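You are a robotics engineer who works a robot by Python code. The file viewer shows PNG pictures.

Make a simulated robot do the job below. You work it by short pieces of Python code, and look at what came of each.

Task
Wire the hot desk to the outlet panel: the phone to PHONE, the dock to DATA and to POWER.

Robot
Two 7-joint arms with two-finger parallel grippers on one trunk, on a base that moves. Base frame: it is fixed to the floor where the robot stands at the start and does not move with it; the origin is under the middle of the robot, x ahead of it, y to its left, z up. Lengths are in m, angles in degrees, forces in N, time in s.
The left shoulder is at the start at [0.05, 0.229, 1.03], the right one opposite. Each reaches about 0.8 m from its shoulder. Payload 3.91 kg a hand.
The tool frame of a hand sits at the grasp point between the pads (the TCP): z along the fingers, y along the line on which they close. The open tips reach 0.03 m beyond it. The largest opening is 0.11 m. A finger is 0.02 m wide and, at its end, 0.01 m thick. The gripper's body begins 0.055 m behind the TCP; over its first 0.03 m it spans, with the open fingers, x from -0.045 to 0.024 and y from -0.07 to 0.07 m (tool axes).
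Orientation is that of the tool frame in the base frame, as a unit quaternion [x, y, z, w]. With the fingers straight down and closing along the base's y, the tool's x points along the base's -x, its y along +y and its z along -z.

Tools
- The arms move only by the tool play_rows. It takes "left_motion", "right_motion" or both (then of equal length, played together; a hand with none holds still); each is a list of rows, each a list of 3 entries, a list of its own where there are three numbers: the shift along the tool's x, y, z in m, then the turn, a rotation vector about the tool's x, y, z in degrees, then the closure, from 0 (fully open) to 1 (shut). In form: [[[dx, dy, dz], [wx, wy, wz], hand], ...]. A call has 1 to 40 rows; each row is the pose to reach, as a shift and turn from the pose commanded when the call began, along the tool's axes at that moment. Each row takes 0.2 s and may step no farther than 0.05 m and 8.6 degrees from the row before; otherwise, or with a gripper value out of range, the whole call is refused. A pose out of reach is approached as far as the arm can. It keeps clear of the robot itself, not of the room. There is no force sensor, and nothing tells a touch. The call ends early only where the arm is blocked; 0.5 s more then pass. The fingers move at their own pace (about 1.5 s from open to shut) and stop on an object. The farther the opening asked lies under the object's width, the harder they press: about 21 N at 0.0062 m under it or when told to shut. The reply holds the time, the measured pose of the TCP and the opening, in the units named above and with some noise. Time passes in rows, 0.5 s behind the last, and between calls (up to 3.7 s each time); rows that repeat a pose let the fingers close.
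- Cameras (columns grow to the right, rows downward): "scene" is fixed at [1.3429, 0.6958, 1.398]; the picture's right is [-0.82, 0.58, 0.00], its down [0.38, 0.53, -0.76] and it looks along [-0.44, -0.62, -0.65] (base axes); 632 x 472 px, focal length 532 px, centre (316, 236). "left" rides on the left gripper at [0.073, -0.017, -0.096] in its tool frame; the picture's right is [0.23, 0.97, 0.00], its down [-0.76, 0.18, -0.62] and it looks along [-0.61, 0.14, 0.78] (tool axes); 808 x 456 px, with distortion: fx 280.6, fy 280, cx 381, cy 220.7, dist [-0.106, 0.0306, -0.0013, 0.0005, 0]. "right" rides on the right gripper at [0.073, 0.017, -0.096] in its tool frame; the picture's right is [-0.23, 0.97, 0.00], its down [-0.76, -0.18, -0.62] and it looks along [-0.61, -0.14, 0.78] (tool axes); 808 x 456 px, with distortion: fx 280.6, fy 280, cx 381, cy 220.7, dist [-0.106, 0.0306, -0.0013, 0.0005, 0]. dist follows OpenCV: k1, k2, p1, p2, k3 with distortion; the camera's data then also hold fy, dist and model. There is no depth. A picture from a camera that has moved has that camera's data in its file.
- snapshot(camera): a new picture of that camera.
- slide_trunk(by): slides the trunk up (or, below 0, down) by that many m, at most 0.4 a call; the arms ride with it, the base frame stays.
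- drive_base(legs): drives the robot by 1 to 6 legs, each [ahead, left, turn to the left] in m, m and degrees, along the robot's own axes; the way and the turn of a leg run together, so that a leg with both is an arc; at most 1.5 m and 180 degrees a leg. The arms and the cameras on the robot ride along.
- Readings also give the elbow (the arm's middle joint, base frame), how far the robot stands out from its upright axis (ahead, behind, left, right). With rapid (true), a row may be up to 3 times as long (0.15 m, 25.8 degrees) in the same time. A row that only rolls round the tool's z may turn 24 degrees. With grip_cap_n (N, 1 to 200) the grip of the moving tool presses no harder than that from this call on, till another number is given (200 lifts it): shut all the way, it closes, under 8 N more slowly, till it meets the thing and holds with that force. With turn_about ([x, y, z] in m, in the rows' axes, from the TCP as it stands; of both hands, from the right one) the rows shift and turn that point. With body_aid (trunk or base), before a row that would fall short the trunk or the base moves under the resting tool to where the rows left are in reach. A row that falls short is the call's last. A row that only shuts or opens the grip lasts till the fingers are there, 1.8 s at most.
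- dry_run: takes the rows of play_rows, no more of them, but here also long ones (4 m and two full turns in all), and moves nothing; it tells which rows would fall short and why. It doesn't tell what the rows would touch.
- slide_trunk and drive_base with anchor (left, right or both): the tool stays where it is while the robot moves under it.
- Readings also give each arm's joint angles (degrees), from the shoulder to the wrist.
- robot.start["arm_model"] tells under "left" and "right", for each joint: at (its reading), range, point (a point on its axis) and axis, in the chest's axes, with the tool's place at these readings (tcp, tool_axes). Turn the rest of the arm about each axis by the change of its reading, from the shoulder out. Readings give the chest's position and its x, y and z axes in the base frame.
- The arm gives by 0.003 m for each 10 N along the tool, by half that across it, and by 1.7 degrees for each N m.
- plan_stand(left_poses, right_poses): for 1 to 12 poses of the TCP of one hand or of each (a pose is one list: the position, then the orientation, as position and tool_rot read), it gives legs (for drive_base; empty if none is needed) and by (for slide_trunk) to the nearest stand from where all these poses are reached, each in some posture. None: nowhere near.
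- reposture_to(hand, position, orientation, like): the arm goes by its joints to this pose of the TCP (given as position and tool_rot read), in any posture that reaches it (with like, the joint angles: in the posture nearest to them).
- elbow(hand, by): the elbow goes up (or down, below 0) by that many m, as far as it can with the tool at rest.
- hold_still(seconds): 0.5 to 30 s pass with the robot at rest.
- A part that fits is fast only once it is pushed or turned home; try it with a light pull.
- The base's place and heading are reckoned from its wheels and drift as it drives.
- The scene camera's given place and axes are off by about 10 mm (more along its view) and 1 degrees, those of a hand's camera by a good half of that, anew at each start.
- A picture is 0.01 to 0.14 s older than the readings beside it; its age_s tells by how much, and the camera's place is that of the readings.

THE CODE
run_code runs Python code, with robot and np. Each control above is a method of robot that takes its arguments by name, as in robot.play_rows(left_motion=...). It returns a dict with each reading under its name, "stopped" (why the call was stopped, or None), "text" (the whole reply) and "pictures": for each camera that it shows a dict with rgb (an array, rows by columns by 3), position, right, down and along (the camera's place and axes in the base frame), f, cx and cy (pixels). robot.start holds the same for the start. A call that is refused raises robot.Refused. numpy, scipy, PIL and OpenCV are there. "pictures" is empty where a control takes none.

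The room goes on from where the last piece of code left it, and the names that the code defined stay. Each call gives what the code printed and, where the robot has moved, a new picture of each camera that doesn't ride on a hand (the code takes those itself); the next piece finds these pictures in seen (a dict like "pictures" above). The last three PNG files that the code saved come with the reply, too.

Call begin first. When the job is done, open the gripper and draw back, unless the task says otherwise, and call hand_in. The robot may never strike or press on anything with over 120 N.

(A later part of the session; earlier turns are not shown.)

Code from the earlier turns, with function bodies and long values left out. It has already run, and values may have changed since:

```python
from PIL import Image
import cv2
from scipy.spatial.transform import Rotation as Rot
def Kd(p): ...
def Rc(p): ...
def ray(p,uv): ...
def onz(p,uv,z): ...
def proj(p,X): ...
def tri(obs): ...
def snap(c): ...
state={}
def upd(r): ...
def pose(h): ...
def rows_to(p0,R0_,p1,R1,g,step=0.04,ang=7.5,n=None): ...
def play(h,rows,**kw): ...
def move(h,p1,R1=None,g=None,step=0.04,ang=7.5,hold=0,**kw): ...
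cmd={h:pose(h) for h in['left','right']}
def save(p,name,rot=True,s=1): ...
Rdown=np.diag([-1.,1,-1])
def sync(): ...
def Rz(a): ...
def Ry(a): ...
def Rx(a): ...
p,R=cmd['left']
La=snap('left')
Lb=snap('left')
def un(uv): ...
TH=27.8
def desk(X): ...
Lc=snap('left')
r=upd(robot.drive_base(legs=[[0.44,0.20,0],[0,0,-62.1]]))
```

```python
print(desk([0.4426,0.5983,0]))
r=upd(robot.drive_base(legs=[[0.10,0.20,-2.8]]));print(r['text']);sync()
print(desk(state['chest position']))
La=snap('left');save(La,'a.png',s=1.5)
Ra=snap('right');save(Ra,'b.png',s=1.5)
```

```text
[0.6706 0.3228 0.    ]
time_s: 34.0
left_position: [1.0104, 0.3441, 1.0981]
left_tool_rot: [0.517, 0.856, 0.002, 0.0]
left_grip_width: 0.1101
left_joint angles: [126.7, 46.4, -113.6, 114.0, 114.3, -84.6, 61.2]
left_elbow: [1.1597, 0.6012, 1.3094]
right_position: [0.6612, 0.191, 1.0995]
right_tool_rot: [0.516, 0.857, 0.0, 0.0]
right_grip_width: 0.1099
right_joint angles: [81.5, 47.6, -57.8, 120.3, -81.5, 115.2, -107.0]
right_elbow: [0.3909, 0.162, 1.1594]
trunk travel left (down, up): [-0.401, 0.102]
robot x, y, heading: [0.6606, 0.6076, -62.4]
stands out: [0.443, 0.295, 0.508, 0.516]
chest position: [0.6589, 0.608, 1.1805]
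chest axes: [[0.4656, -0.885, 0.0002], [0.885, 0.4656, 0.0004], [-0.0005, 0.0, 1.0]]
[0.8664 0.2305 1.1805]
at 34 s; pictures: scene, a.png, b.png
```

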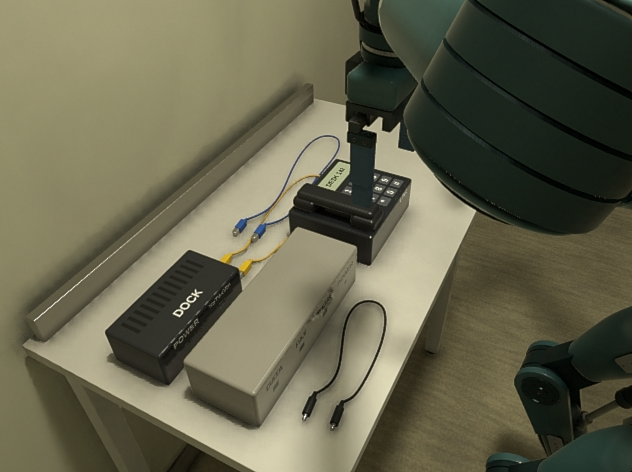

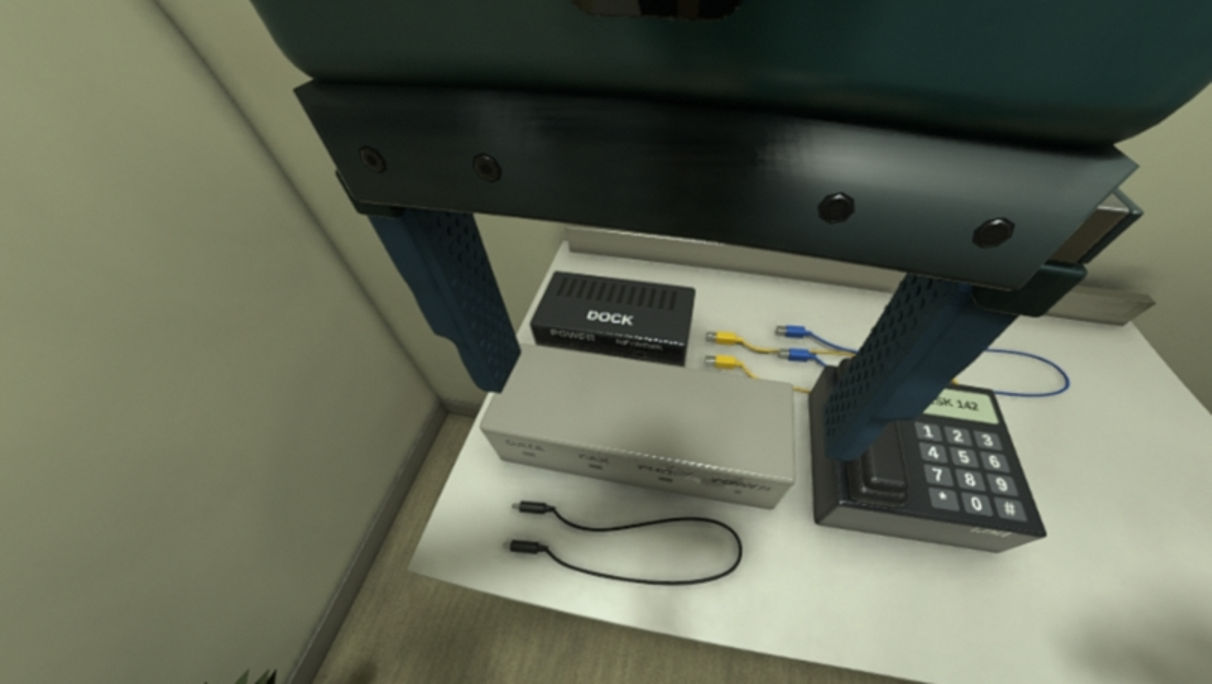

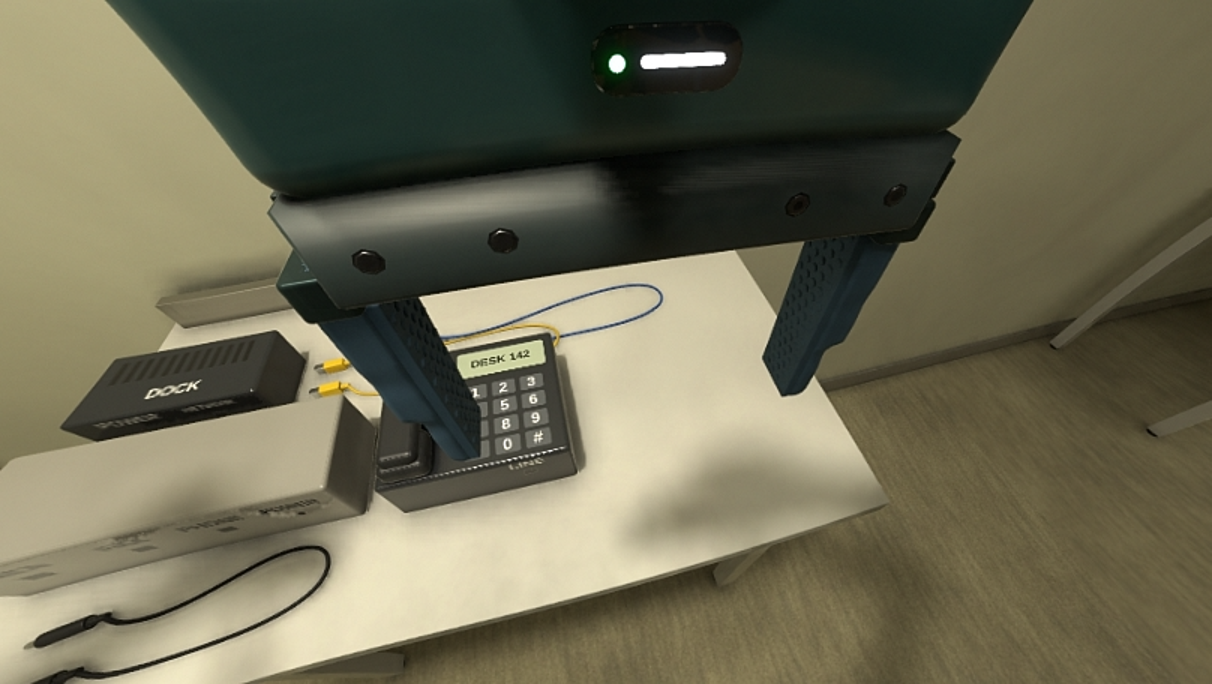

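```python
WB=Rz(62.2)  # base->work
def pose(h):
    return WB@np.array(state[h+'_position'],float),WB@Rot.from_quat(state[h+'_tool_rot']).as_matrix()
def toW(p):
    q=dict(p)
    for k in['position','right','down','along']: q[k]=WB@np.array(p[k],float)
    return q
def snap(c):
    q=toW(robot.snapshot(camera=c)['pictures'][c])
    if c!='scene': q['tool']=pose(c)
    return q
sync();print(cmd)
La=toW(La);Ra=toW(Ra)
def unS(uv,s): return (807-((uv[0]+0.5)/s-0.5),455-((uv[1]+0.5)/s-0.5))
for n,a,b in [('dockTR_back',(695,288),(276,331)),('dockTL_front',(530,326),(62,428)),('panTR_front',(793,484),(325,488)),('panTR_back',(793,383),(343,397)),('phoneTR_front',(1046,536),(572,449)),('phoneTL_front',(816,523),(376,489)),('pan BR',(773,508),(367,514)),('y1',(726,339),(337,366)),('y2',(726,362),(331,389)),('blueloop',(1068,380),(662,298))]:
    print(n,tri([(La,unS(a,1.5)),(Ra,unS(b,1.5))]))
move('left',[-0.02+0.27,1.08,1.0],Rdown,hold=2)
Lb=snap('left');save(Lb,'a.png',s=2)
print(state['left_joint angles'])
```

```text
{'left': (array([0.1669, 1.0543, 1.0981]), array([[-1.    ,  0.0011, -0.0021],
       [ 0.0011,  1.    ,  0.0034],
       [ 0.0021,  0.0034, -1.    ]])), 'right': (array([0.1394, 0.674 , 1.0995]), array([[-1.    , -0.0017,  0.    ],
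       [-0.0017,  1.    ,  0.    ],
       [ 0.    ,  0.    , -1.    ]]))}
dockTR_back (array([0.4909, 1.0574, 0.8294]), [0.0033, 0.0033])
dockTL_front (array([0.3932, 1.2409, 0.8236]), [0.0007, 0.0007])
panTR_front (array([0.2547, 0.9357, 0.8401]), [0.0009, 0.0009])
panTR_back (array([0.3582, 0.9384, 0.8422]), [0.0048, 0.0048])
phoneTR_front (array([0.2528, 0.7107, 0.832 ]), [0.0032, 0.0032])
phoneTL_front (array([0.2463, 0.903 , 0.8113]), [0.0102, 0.0102])
pan BR (array([0.256 , 0.935 , 0.7669]), [0.0023, 0.0023])
y1 (array([0.4671, 1.0066, 0.771 ]), [0.0028, 0.0028])
y2 (array([0.4258, 1.0031, 0.7752]), [0.0026, 0.0026])
blueloop (array([0.493 , 0.5566, 0.774 ]), [0.0074, 0.0074])
[113.0, 41.8, -118.8, 98.6, 105.4, -75.3, 50.4]
at 35 s; pictures: scene, a.png
```

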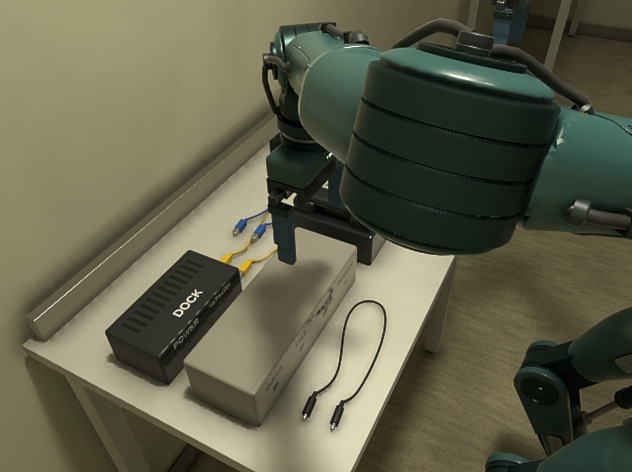

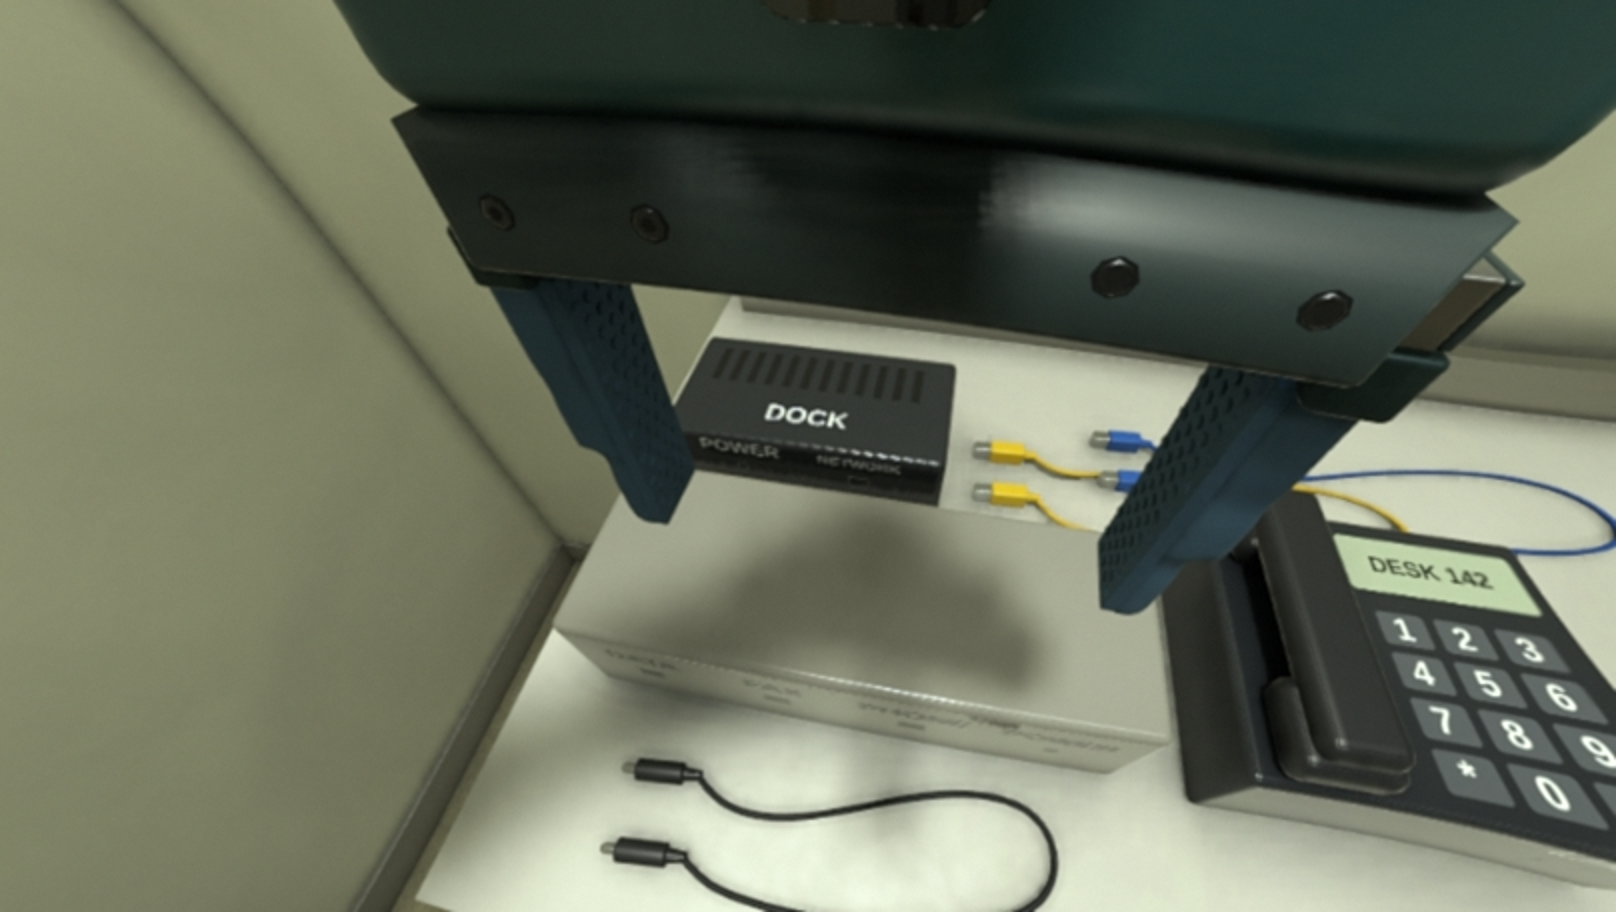

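```python
move('left',[0.39,1.12,0.93],Rdown,hold=2)
Lc=snap('left');save(Lc,'a.png',s=2)
move('left',[0.36,0.92,0.96],Rdown,hold=2)
Ld=snap('left');save(Ld,'b.png',s=2)
move('left',[0.20,1.08,0.96],Rdown)
move('left',[0.17,1.08,0.86],Ry(-20)@Rdown,hold=2)
Le=snap('left');save(Le,'c.png',s=2)
print(state['left_joint angles'])
```

```text
[93.3, 51.7, -124.8, 124.4, 49.5, -59.8, 87.7]
at 42 s; pictures: scene, a.png, b.png, c.png
```

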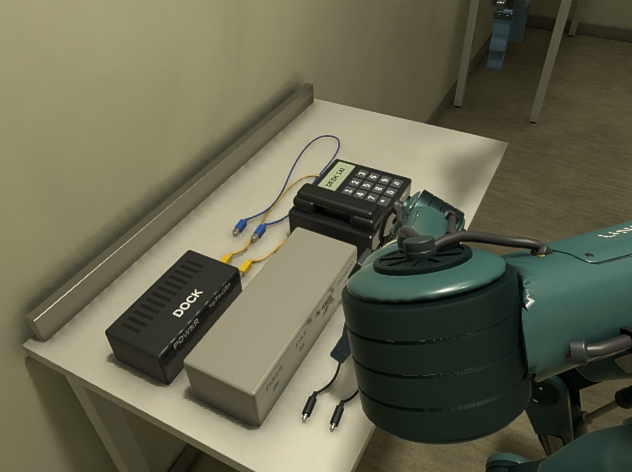

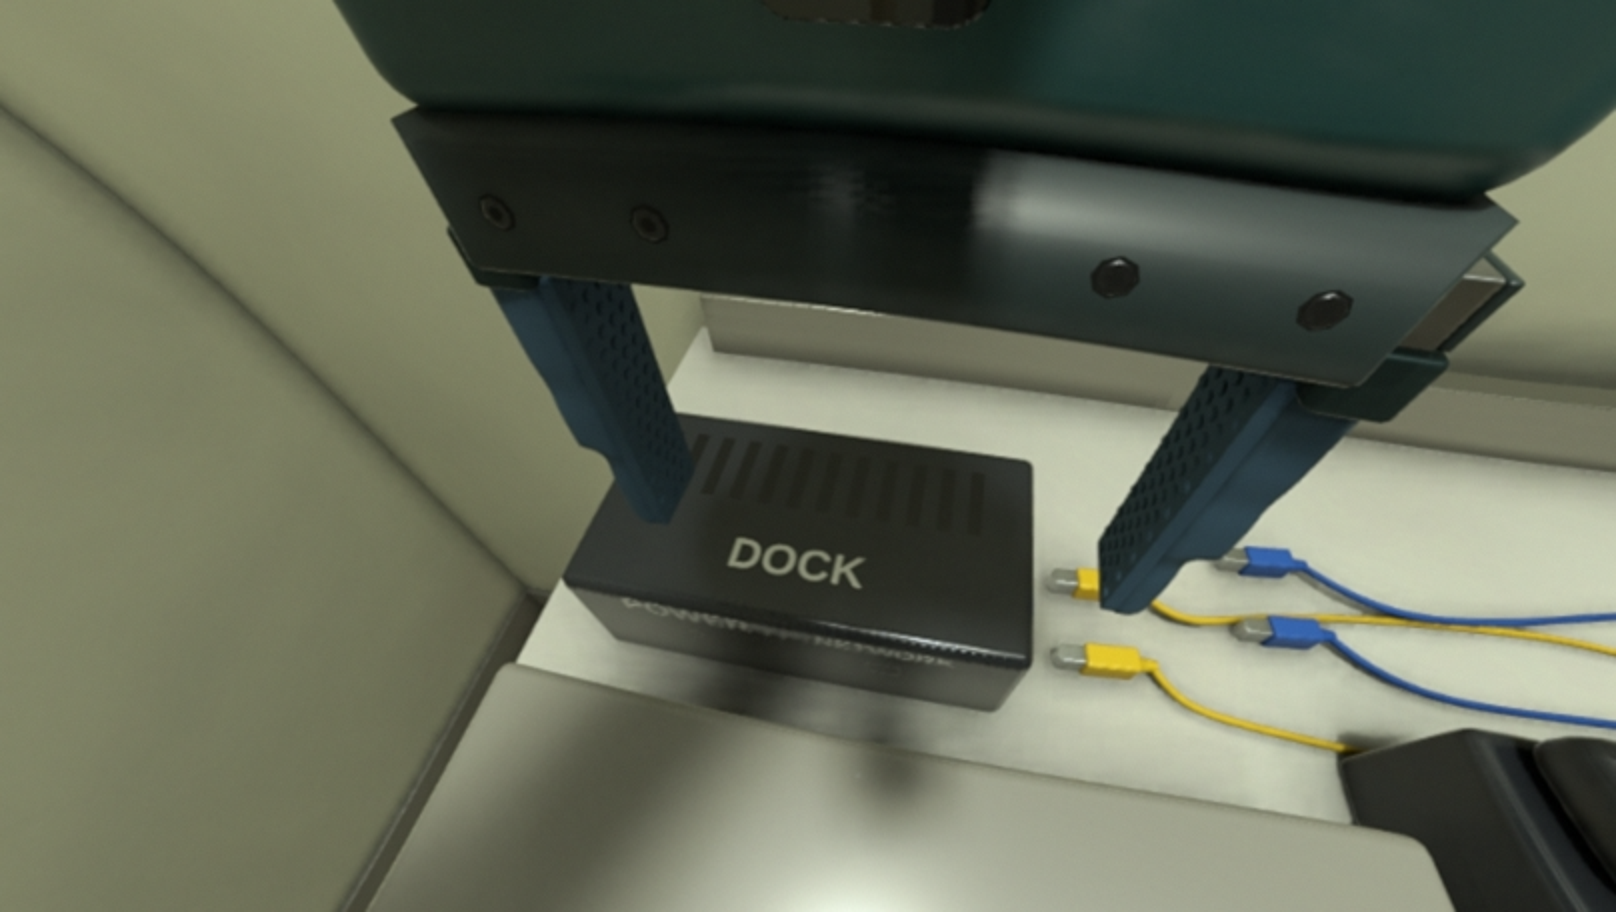

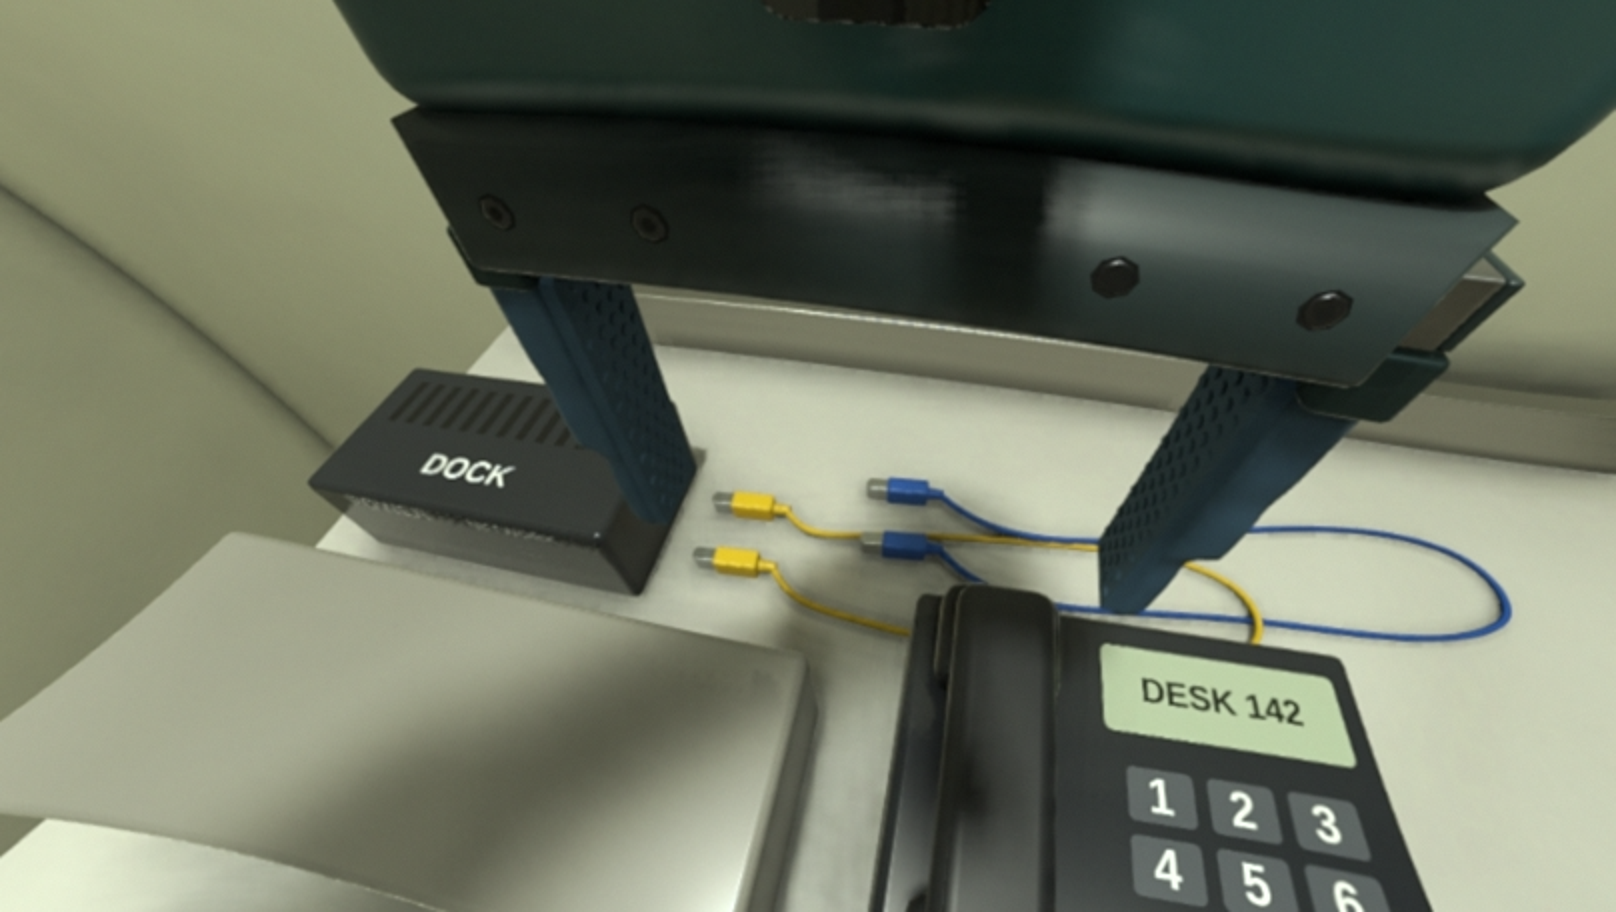

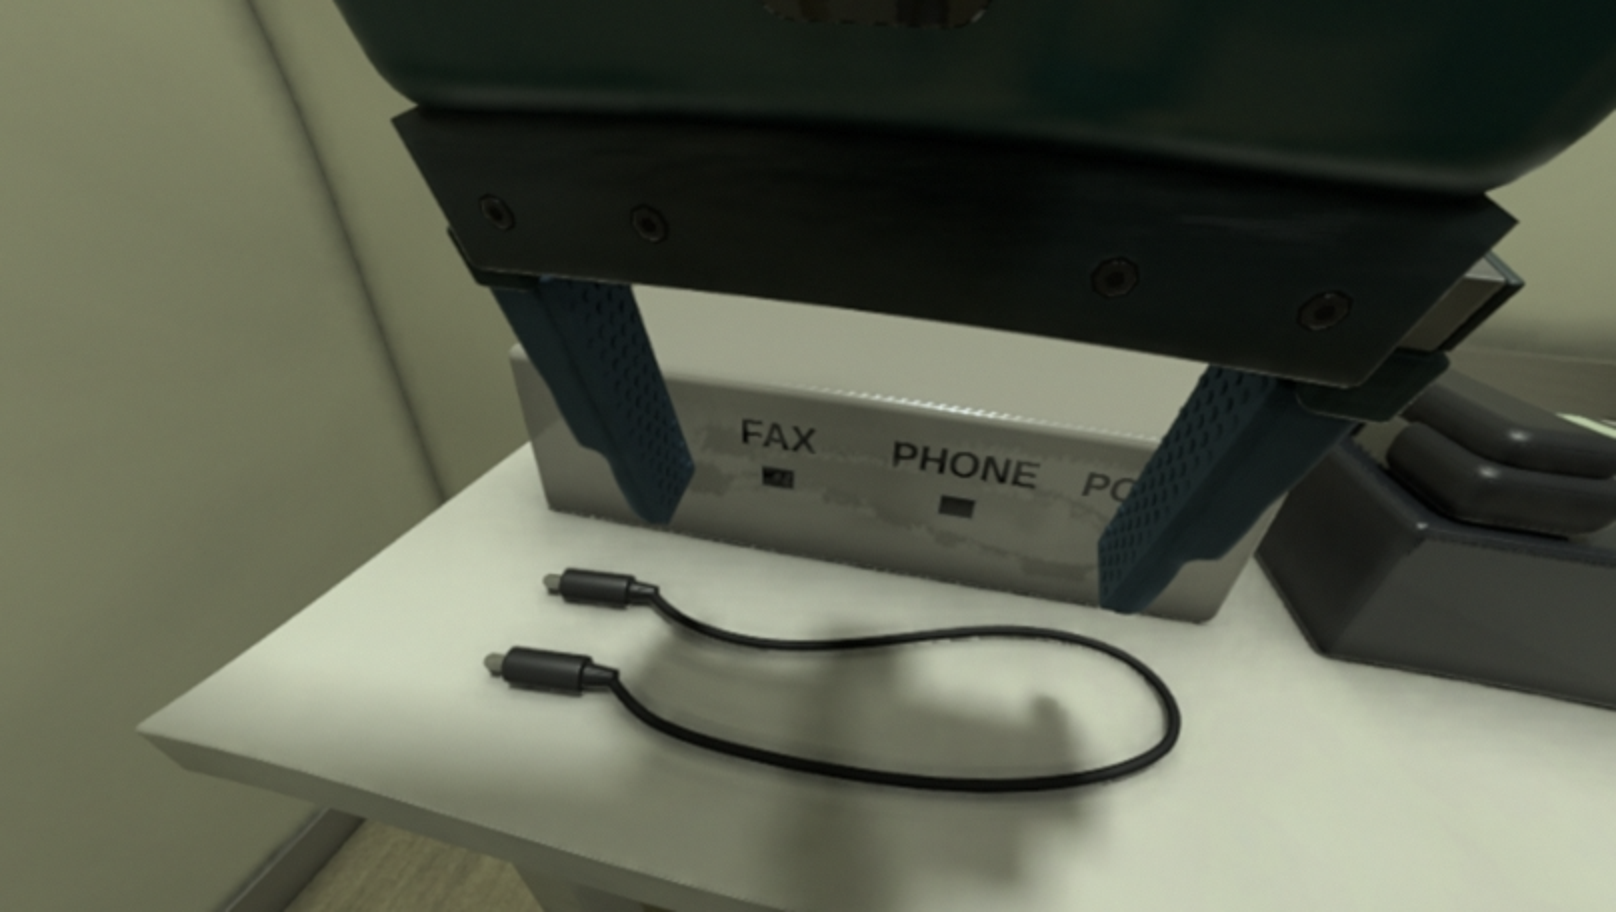

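```python
U=lambda uv:unS(uv,2)
print('dock TLf',tri([(Lc,U((563,578))),(Ld,U((309,484)))]))
print('dock TRf',tri([(Lc,U((1030,662))),(Ld,U((600,545))),(Lb,U((946,465)))]))
print('dock BRf',tri([(Lc,U((995,712))),(Ld,U((640,595)))]))
print('dock BLf',tri([(Lc,U((614,638))),(Ld,U((371,539)))]))
print('dock TRb',tri([(Lc,U((1032,461))),(Lb,U((956,365)))]))
print('pan TLb',tri([(Lc,U((503,663))),(Ld,U((230,532)))]))
print('pan TRb',tri([(Lc,U((1425,838))),(Ld,U((806,653)))]))
print('pan BLf',tri([(Lb,U((610,677))),(Le,U((549,510)))]))
print('pan BRf',tri([(Lb,U((1107,772))),(Le,U((1208,624)))]))
print('FAX',tri([(Lb,U((777,699))),(Le,U((778,478)))]))
print('PHONE',tri([(Lb,U((911,726))),(Le,U((956,507)))]))
print('table corner',tri([(Lb,U((417,898))),(Le,U((137,729)))]))
print('y near tip',tri([(Lc,U((1050,656))),(Ld,U((693,557))),(Lb,U((972,493)))]))
print('y near bodyfront',tri([(Lc,U((1087,658))),(Ld,U((714,559))),(Lb,U((990,493)))]))
print('y near bodyback',tri([(Lc,U((1140,663))),(Ld,U((758,564))),(Lb,U((1026,496)))]))
print('y near boot',tri([(Lc,U((1158,666))),(Ld,U((776,567)))]))
move('left',[0.17,1.12,0.98],Rdown)
move('right',[0.17,0.76,0.87],Ry(-20)@Rdown,hold=2)
Rb=snap('right');save(Rb,'a.png',s=2)
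move('right',[0.2,0.76,0.98],Rdown)
move('right',[0.48,0.80,0.96],Ry(10)@Rdown,hold=2)
Rc_=snap('right');save(Rc_,'b.png',s=2)
print(state['right_joint angles'])
```

```text
dock TLf (array([0.3926, 1.2414, 0.8223]), [0.0021, 0.0021])
dock TRf (array([0.3986, 1.0529, 0.8267]), [0.0025, 0.0049, 0.0025])
dock BRf (array([0.3993, 1.0531, 0.762 ]), [0.0012, 0.0012])
dock BLf (array([0.3883, 1.2346, 0.7721]), [0.002, 0.002])
dock TRb (array([0.4958, 1.0568, 0.8285]), [0.0004, 0.0004])
pan TLb (array([0.3519, 1.2364, 0.836 ]), [0.002, 0.002])
pan TRb (array([0.3638, 0.9373, 0.8398]), [0.0021, 0.0021])
pan BLf (array([0.2453, 1.2301, 0.7609]), [0.0012, 0.0012])
pan BRf (array([0.258 , 0.9344, 0.7614]), [0.0004, 0.0004])
FAX (array([0.2482, 1.1182, 0.8012]), [0.0006, 0.0006])
PHONE (array([0.2505, 1.048 , 0.8016]), [0.0004, 0.0004])
table corner (array([0.1157, 1.2763, 0.7588]), [0.0012, 0.0012])
y near tip (array([0.4282, 1.0301, 0.768 ]), [0.0018, 0.002, 0.0006])
y near bodyfront (array([0.4278, 1.0159, 0.773 ]), [0.0027, 0.0023, 0.0013])
y near bodyback (array([0.431 , 0.9902, 0.7723]), [0.0022, 0.0024, 0.0011])
y near boot (array([0.4325, 0.9798, 0.7696]), [0.002, 0.002])
off 0.0903326188250846 3.1572023051119116 time_s: 48.7
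left_position: [1.0685, 0.3714, 0.9817]
left_tool_rot: [0.517, 0.856, 0.0, -0.001]
left_grip_width: 0.1101
left_joint angles: [112.2, 58.1, -118.5, 117.6, 96.2, -76.3, 55.9]
left_elbow: [1.1885, 0.6335, 1.2412]
right_position: [0.875, 0.0189, 0.9631]
right_tool_rot: [0.515, 0.855, 0.031, -0.051]
right_grip_width: 0.1099
right_joint angles: [86.2, -10.6, -73.2, 7.2, -105.8, 94.9, -162.6]
right_elbow: [0.6873, 0.2258, 1.1657]
right hand out of reach, approached as far as the arm can: row 6 (row 6: the arm is stretched; short by 0.021 m and 1.0 degrees)
right joints allow a turn about the tool's z of: [330.0, -10.0]
trunk travel left (down, up): [-0.401, 0.102]
robot x, y, heading: [0.6609, 0.6076, -62.4]
stands out: [0.689, 0.295, 0.552, 0.295]
chest position: [0.6602, 0.6077, 1.1797]
chest axes: [[0.4655, -0.885, -0.0001], [0.885, 0.4655, 0.0005], [-0.0004, -0.0003, 1.0]]
[86.2, -10.6, -73.2, 7.2, -105.8, 94.9, -162.6]
at 49 s; pictures: scene, a.png, b.png
```

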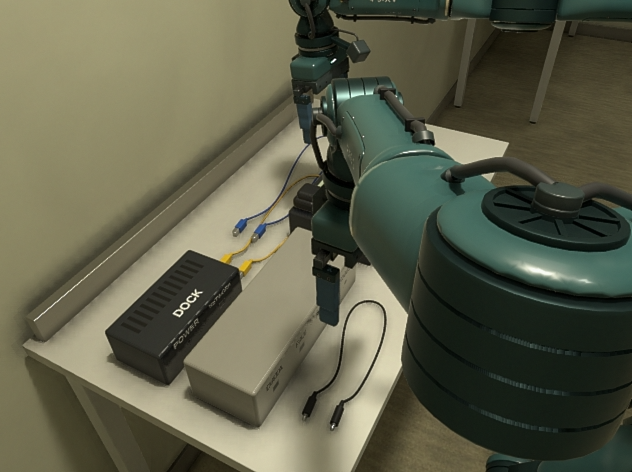

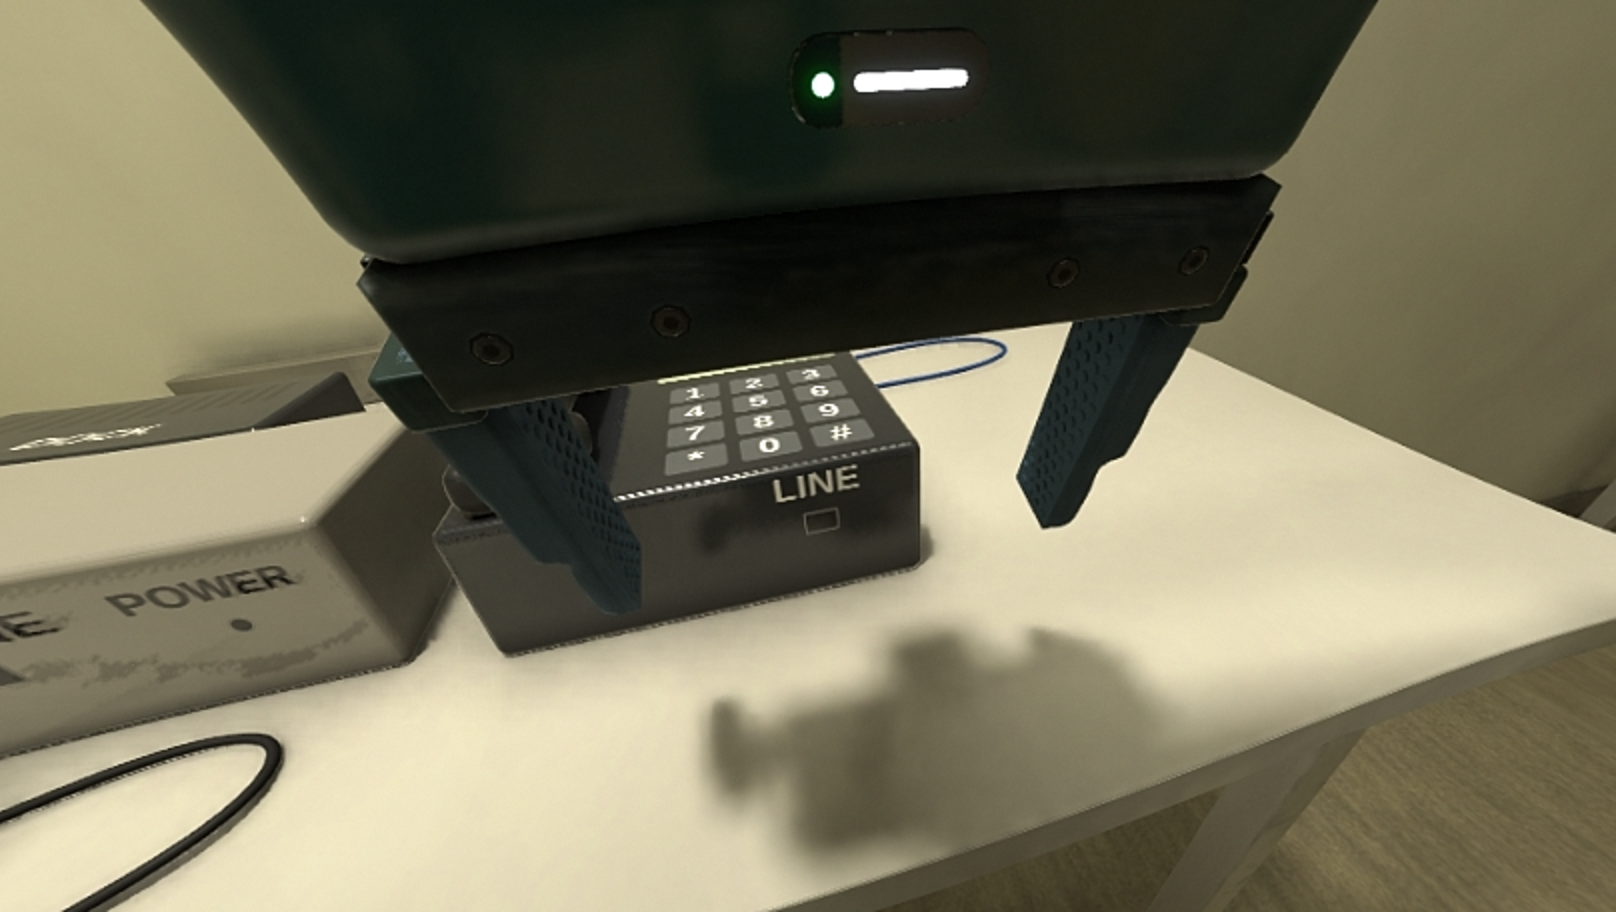

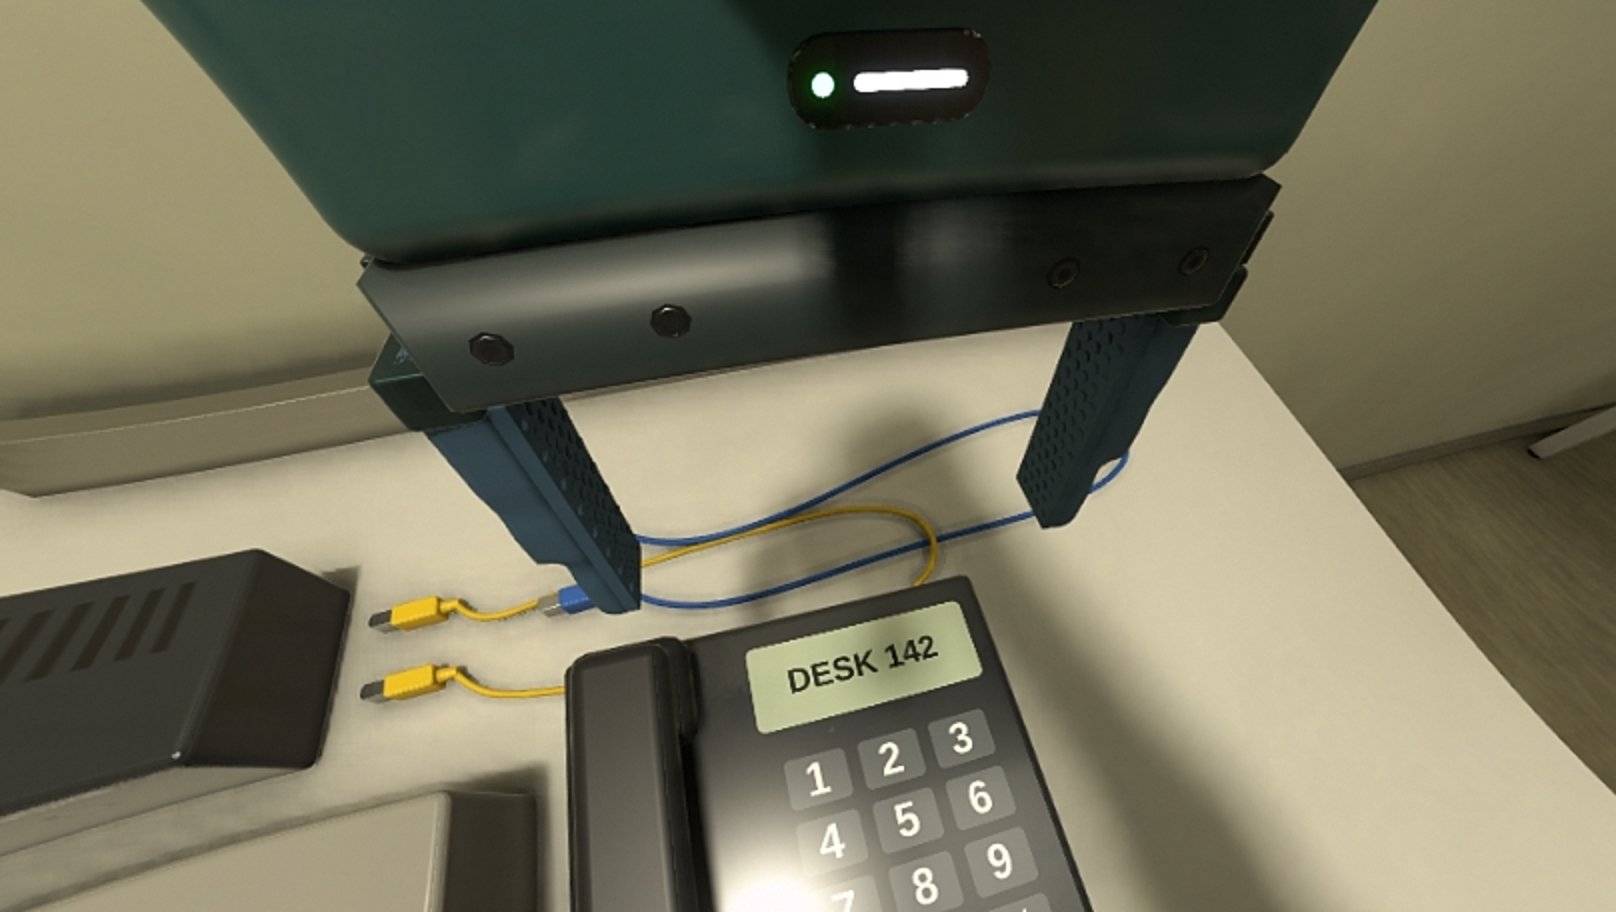

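```python
move('right',[0.2,0.70,1.05],Rdown)
move('left',[0.2,1.08,1.05],Rdown)
r=upd(robot.drive_base(legs=[[0.10,0.05,0]]));print(r['text']);sync()
print(WB@state['chest position'],cmd)
```

```text
time_s: 53.6
left_position: [1.138, 0.2604, 1.0529]
left_tool_rot: [0.517, 0.856, -0.001, -0.001]
left_grip_width: 0.1101
left_joint angles: [115.7, 49.0, -111.3, 109.4, 105.3, -83.2, 56.4]
left_elbow: [1.2646, 0.5318, 1.273]
right_position: [0.8065, 0.0895, 1.0518]
right_tool_rot: [0.519, 0.855, -0.001, 0.001]
right_grip_width: 0.1099
right_joint angles: [88.4, 42.3, -77.1, 109.1, -87.4, 101.4, -112.9]
right_elbow: [0.5116, 0.0893, 1.181]
trunk travel left (down, up): [-0.404, 0.099]
robot x, y, heading: [0.7518, 0.5434, -62.2]
stands out: [0.478, 0.295, 0.52, 0.488]
chest position: [0.7509, 0.5423, 1.1835]
chest axes: [[0.4649, -0.8854, -0.0005], [0.8854, 0.4649, -0.0002], [0.0004, -0.0004, 1.0]]
[-0.1295  0.9172  1.1835] {'left': (array([0.3004, 1.1281, 1.0529]), array([[-1.    ,  0.0011, -0.0007],
       [ 0.0011,  1.    , -0.0027],
       [ 0.0007, -0.0027, -1.    ]])), 'right': (array([0.297 , 0.7552, 1.0518]), array([[-1.    ,  0.0055,  0.0027],
       [ 0.0055,  1.    , -0.0007],
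       [-0.0027, -0.0007, -1.    ]]))}
at 54 s; pictures: scene
```

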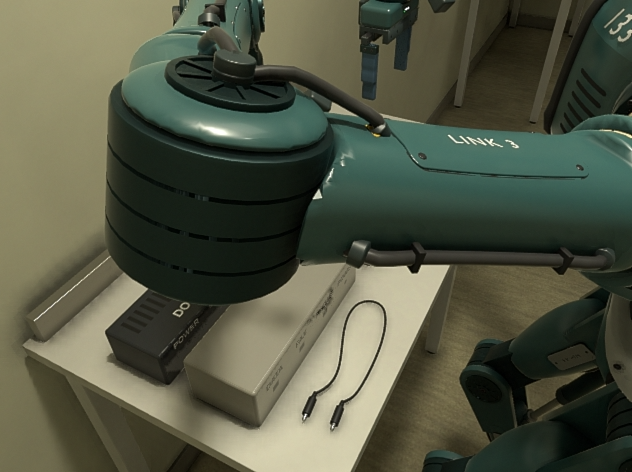

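```python
move('right',[0.20,0.52,1.08],Rdown)
r=upd(robot.slide_trunk(by=-0.08));sync()
print(state['chest position'],cmd['left'][0],cmd['right'][0])
def cur(h):
    r=upd(robot.hold_still(seconds=0.5)); return pose(h)
C=np.array([0.31,0.77,0.83])
def calposes(h,lst):
    out=[]
    for yaw,pit,rol,off in lst:
        R=Rz(yaw)@Ry(pit)@Rx(rol)@Rdown
        p=C-R@np.array(off)
        assert p[2]>0.935,p
        rows=rows_to(*cmd[h],p,R,0)
        t=robot.dry_run(**{h+'_motion':rows})['text']
        if 'every row' not in t: print('skip',yaw,pit,rol,t[:150]);continue
        move(h,p,R,hold=3)
        q=snap(h);out.append(q)
        print(yaw,pit,rol,p,state[h+'_joint angles'])
    return out
calL=calposes('left',[(0,0,0,(0.01,0,0.12)),(0,-25,0,(0.04,0,0.12)),(-35,-10,0,(0.03,0,0.12)),(-35,0,20,(0.03,0.0,0.13)),(0,15,0,(-0.02,0,0.12)),(40,0,0,(0.02,0.0,0.12)),(80,0,0,(0.02,0.0,0.12)),(40,0,25,(0.04,0.04,0.13)),(0,0,25,(0.04,-0.05,0.17)),(0,0,-15,(0.06,0.05,0.16)),(0,0,0,(0.05,-0.1,0.12)),(0,0,0,(0.0,0,0.22))])
def montage(ps,name,cols=3,s=0.7):
    ims=[cv2.resize(p['rgb'][::-1,::-1],None,fx=s,fy=s,interpolation=cv2.INTER_AREA) for p in ps]
    while len(ims)%cols: ims.append(ims[0]*0)
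    Image.fromarray(np.vstack([np.hstack(ims[i:i+cols]) for i in range(0,len(ims),cols)])).save(name)
montage(calL,'a.png')
```

```text
[0.7504, 0.5437, 1.1067] [0.2999 1.1275 0.9733] [0.2003 0.5221 1.0036]
0 0 0 [0.32 0.77 0.95] [104.5, -15.5, -103.6, 57.9, 111.3, -83.0, 70.4]
0 -25 0 [0.2955 0.77   0.9557] [116.3, -14.2, -110.5, 84.1, 93.6, -69.4, 97.3]
-35 -10 0 [0.3171 0.765  0.9534] [106.5, -10.5, -103.7, 71.0, 104.0, -73.1, 44.5]
skip -35 0 20 left hand would fall short: row 2, 3 (row 2: joint 2 at its end (1 is at the shoulder); short by 0.005 m and 2.0 degrees; no clear posture reaches the
0 15 0 [0.3217 0.77   0.9511] [99.4, -20.7, -102.4, 39.7, 120.4, -94.6, 59.1]
40 0 0 [0.3253 0.7829 0.95  ] [108.3, -13.6, -110.1, 61.6, 117.7, -78.2, 109.1]
80 0 0 [0.3135 0.7897 0.95  ] [111.8, -12.6, -113.4, 67.1, 121.5, -74.5, 150.9]
Traceback (most recent call last):
  File "code15", line 21, in <module>
    calL=calposes('left',[(0,0,0,(0.01,0,0.12)),(0,-25,0,(0.04,0,0.12)),(-35,-10,0,(0.03,0,0.12)),(-35,0,20,(0.03,0.0,0.13)),(0,15,0,(-0.02,0,0.12)),(40,0,0,(0.02,0.0,0.12)),(80,0,0,(0.02,0.0,0.12)),(40,0,25,(0.04,0.04,0.13)),(0,0,25,(0.04,-0.05,0.17)),(0,0,-15,(0.06,0.05,0.16)),(0,0,0,(0.05,-0.1,0.12)),(0,0,0,(0.0,0,0.22))])
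  File "code15", line 13, in calposes
    assert p[2]>0.935,p
           ^^^^^^^^^^
AssertionError: [0.3993 0.7259 0.9309]
at 69 s; pictures: scene
```

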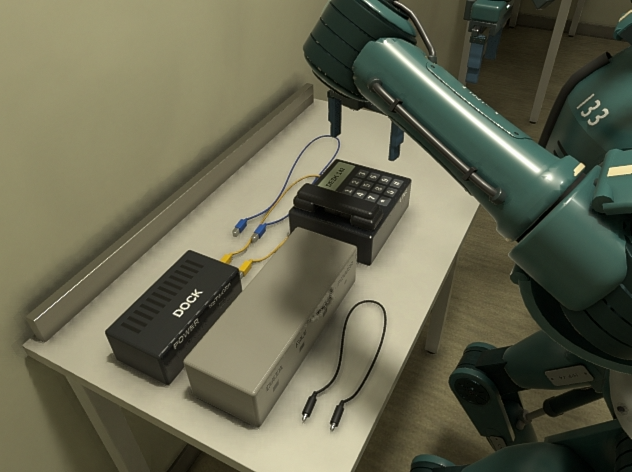

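```python
def montage(ps,name,cols=3,s=0.7):
    ims=[cv2.resize(p['rgb'][::-1,::-1],None,fx=s,fy=s,interpolation=cv2.INTER_AREA) for p in ps]
    while len(ims)%cols: ims.append(ims[0]*0)
    Image.fromarray(np.vstack([np.hstack(ims[i:i+cols]) for i in range(0,len(ims),cols)])).save(name)
def calposes(h,lst,out):
    for yaw,pit,rol,off in lst:
        R=Rz(yaw)@Ry(pit)@Rx(rol)@Rdown
        p=C-R@np.array(off)
        if p[2]<0.94: print('low');continue
        rows=rows_to(*cmd[h],p,R,0)
        t=robot.dry_run(**{h+'_motion':rows})['text']
        if 'every row' not in t: print('skip',yaw,pit,rol,t[:150]);continue
        move(h,p,R,hold=3)
        q=snap(h);out.append(q)
        print(yaw,pit,rol,p,state[h+'_joint angles'])
calL=[]
calposes('left',[(80,0,0,(0.02,0.0,0.12)),(80,-20,0,(0.03,0.0,0.13)),(40,0,0,(0.02,0.0,0.12)),(40,0,-20,(0.04,0.02,0.13)),(0,0,0,(0.01,0,0.12)),(0,-25,0,(0.04,0,0.12)),(-35,-10,0,(0.03,0,0.12)),(0,12,0,(-0.02,0,0.12)),(0,0,-25,(0.04,0.0,0.15)),(0,0,0,(0.06,0.05,0.16)),(0,0,0,(0.06,-0.1,0.12)),(0,0,0,(0.0,0,0.22))],calL)
montage(calL,'a.png')
```

```text
80 0 0 [0.3135 0.7897 0.95  ] [111.7, -12.6, -113.3, 67.1, 121.5, -74.5, 150.9]
skip 80 -20 0 left hand would fall short: row 3 (row 3: joint 2 at its end (1 is at the shoulder); short by 0.012 m and 7.0 degrees; no clear posture reaches the la
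40 0 0 [0.3253 0.7829 0.95  ] [108.2, -13.6, -110.0, 61.5, 117.6, -78.4, 109.1]
40 0 -20 [0.3241 0.8154 0.959 ] [113.8, 3.4, -111.4, 90.3, 103.6, -54.5, 123.6]
0 0 0 [0.32 0.77 0.95] [105.6, -15.0, -106.0, 60.0, 113.4, -80.9, 70.9]
0 -25 0 [0.2955 0.77   0.9557] [118.6, -14.7, -112.7, 85.2, 95.7, -66.7, 98.2]
-35 -10 0 [0.3171 0.765  0.9534] [107.4, -10.5, -105.2, 71.5, 105.4, -71.7, 44.4]
0 12 0 [0.3154 0.77   0.9515] [101.9, -18.5, -104.6, 46.8, 121.7, -90.4, 62.4]
0 0 -25 [0.35   0.8334 0.9659] [103.1, 10.7, -102.3, 81.5, 114.6, -59.5, 65.2]
skip 0 0 0 left hand would fall short: row 4 (row 4: joint 2 at its end (1 is at the shoulder); short by 0.024 m and 5.0 degrees; no clear posture reaches the la
0 0 0 [0.37 0.87 0.95] [106.5, -0.1, -109.1, 67.8, 112.6, -79.5, 63.0]
0 0 0 [0.31 0.77 1.05] [116.0, -16.2, -101.7, 54.5, 121.0, -90.0, 68.1]
at 85 s; pictures: scene, a.png
```

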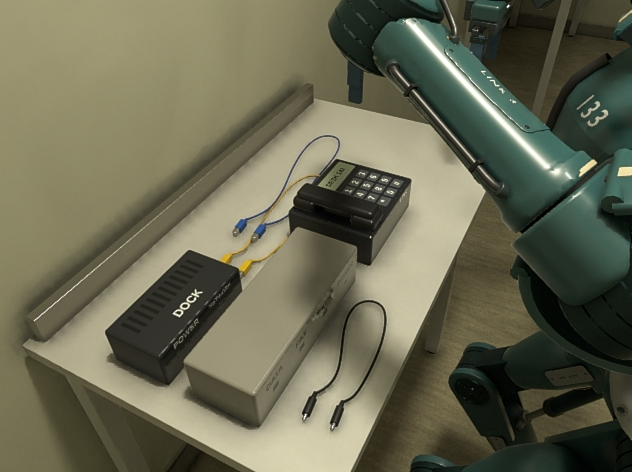

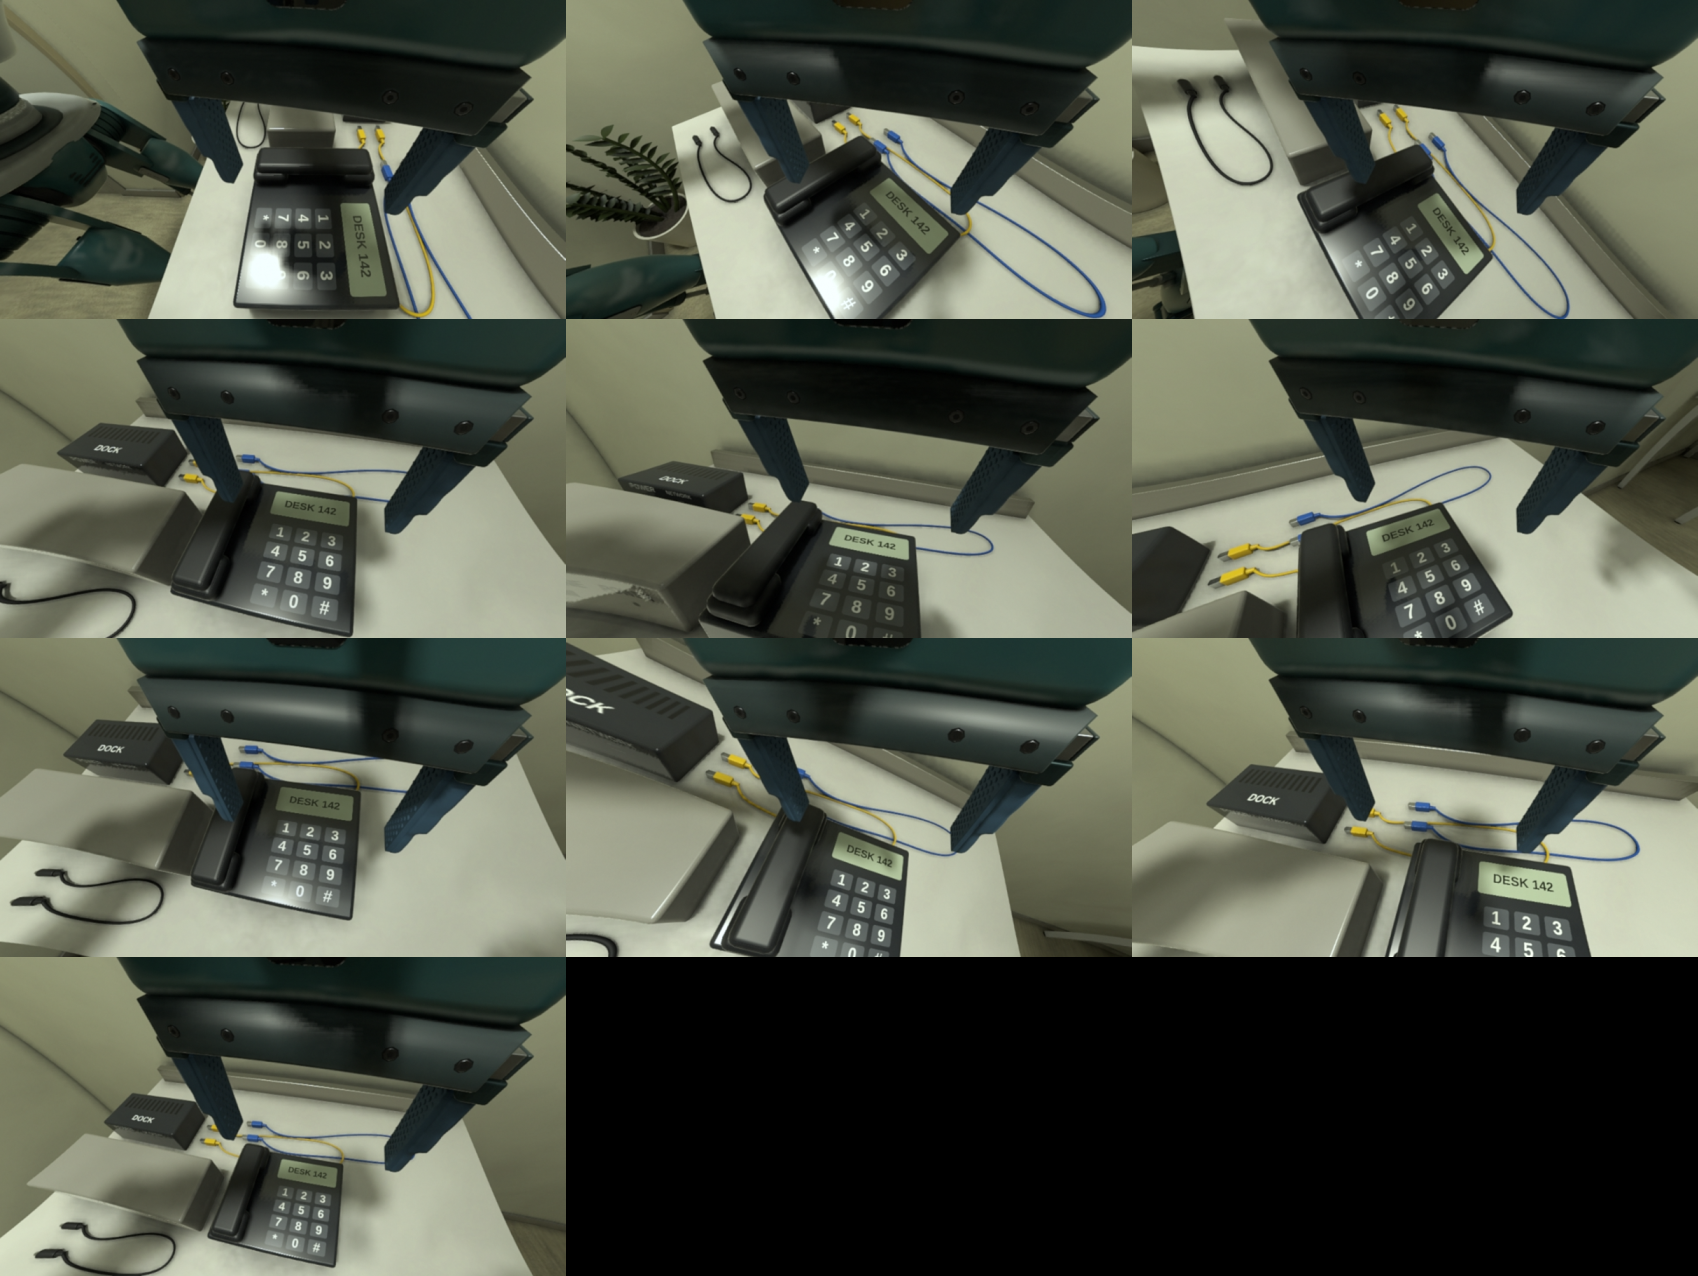

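```python
move('left',[0.28,1.17,1.02],Rdown)
calR=[]
calposes('right',[(0,0,0,(0.01,0,0.12)),(0,-25,0,(0.04,0,0.12)),(-40,-10,0,(0.03,0,0.12)),(-80,0,0,(0.02,0.0,0.12)),(-40,0,20,(0.04,-0.02,0.14)),(0,12,0,(-0.02,0,0.12)),(0,0,25,(0.04,0.0,0.15)),(40,0,0,(0.02,0.0,0.12)),(0,0,-15,(0.04,0.0,0.15)),(0,0,0,(0.06,0.08,0.13)),(0,0,0,(0.06,-0.1,0.12)),(0,0,0,(0.0,0,0.22))],calR)
montage(calR,'a.png')
```

```text
0 0 0 [0.32 0.77 0.95] [85.5, 38.0, -78.0, 103.0, -91.4, 99.9, -115.6]
0 -25 0 [0.2955 0.77   0.9557] [85.0, 45.5, -79.7, 126.7, -113.2, 92.8, -101.4]
-40 -10 0 [0.3167 0.7644 0.9534] [87.7, 37.9, -81.1, 109.0, -98.7, 101.2, -70.3]
-80 0 0 [0.3135 0.7503 0.95  ] [84.0, 41.7, -76.7, 105.7, -91.6, 100.3, -36.4]
-40 0 20 [0.3219 0.722  0.9684] [79.3, 56.6, -69.5, 114.7, -92.8, 83.0, -83.1]
0 12 0 [0.3154 0.77   0.9515] [88.7, 34.9, -82.4, 93.9, -79.8, 103.1, -119.2]
0 0 25 [0.35   0.7066 0.9659] [80.9, 53.8, -71.3, 96.5, -75.6, 85.2, -137.5]
40 0 0 [0.3253 0.7829 0.95  ] [88.2, 35.7, -81.0, 100.9, -89.7, 98.1, -155.0]
0 0 -15 [0.35   0.8088 0.9749] [101.7, 21.6, -96.7, 88.3, -85.1, 101.6, -114.7]
0 0 0 [0.37 0.69 0.96] [97.2, 44.4, -92.7, 91.7, -84.7, 92.5, -132.7]
0 0 0 [0.37 0.87 0.95] [96.5, 17.4, -92.8, 81.0, -83.6, 90.3, -116.5]
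0 0 0 [0.31 0.77 1.05] [106.0, 38.1, -86.8, 100.9, -74.9, 100.4, -115.4]
at 109 s; pictures: scene, a.png
```

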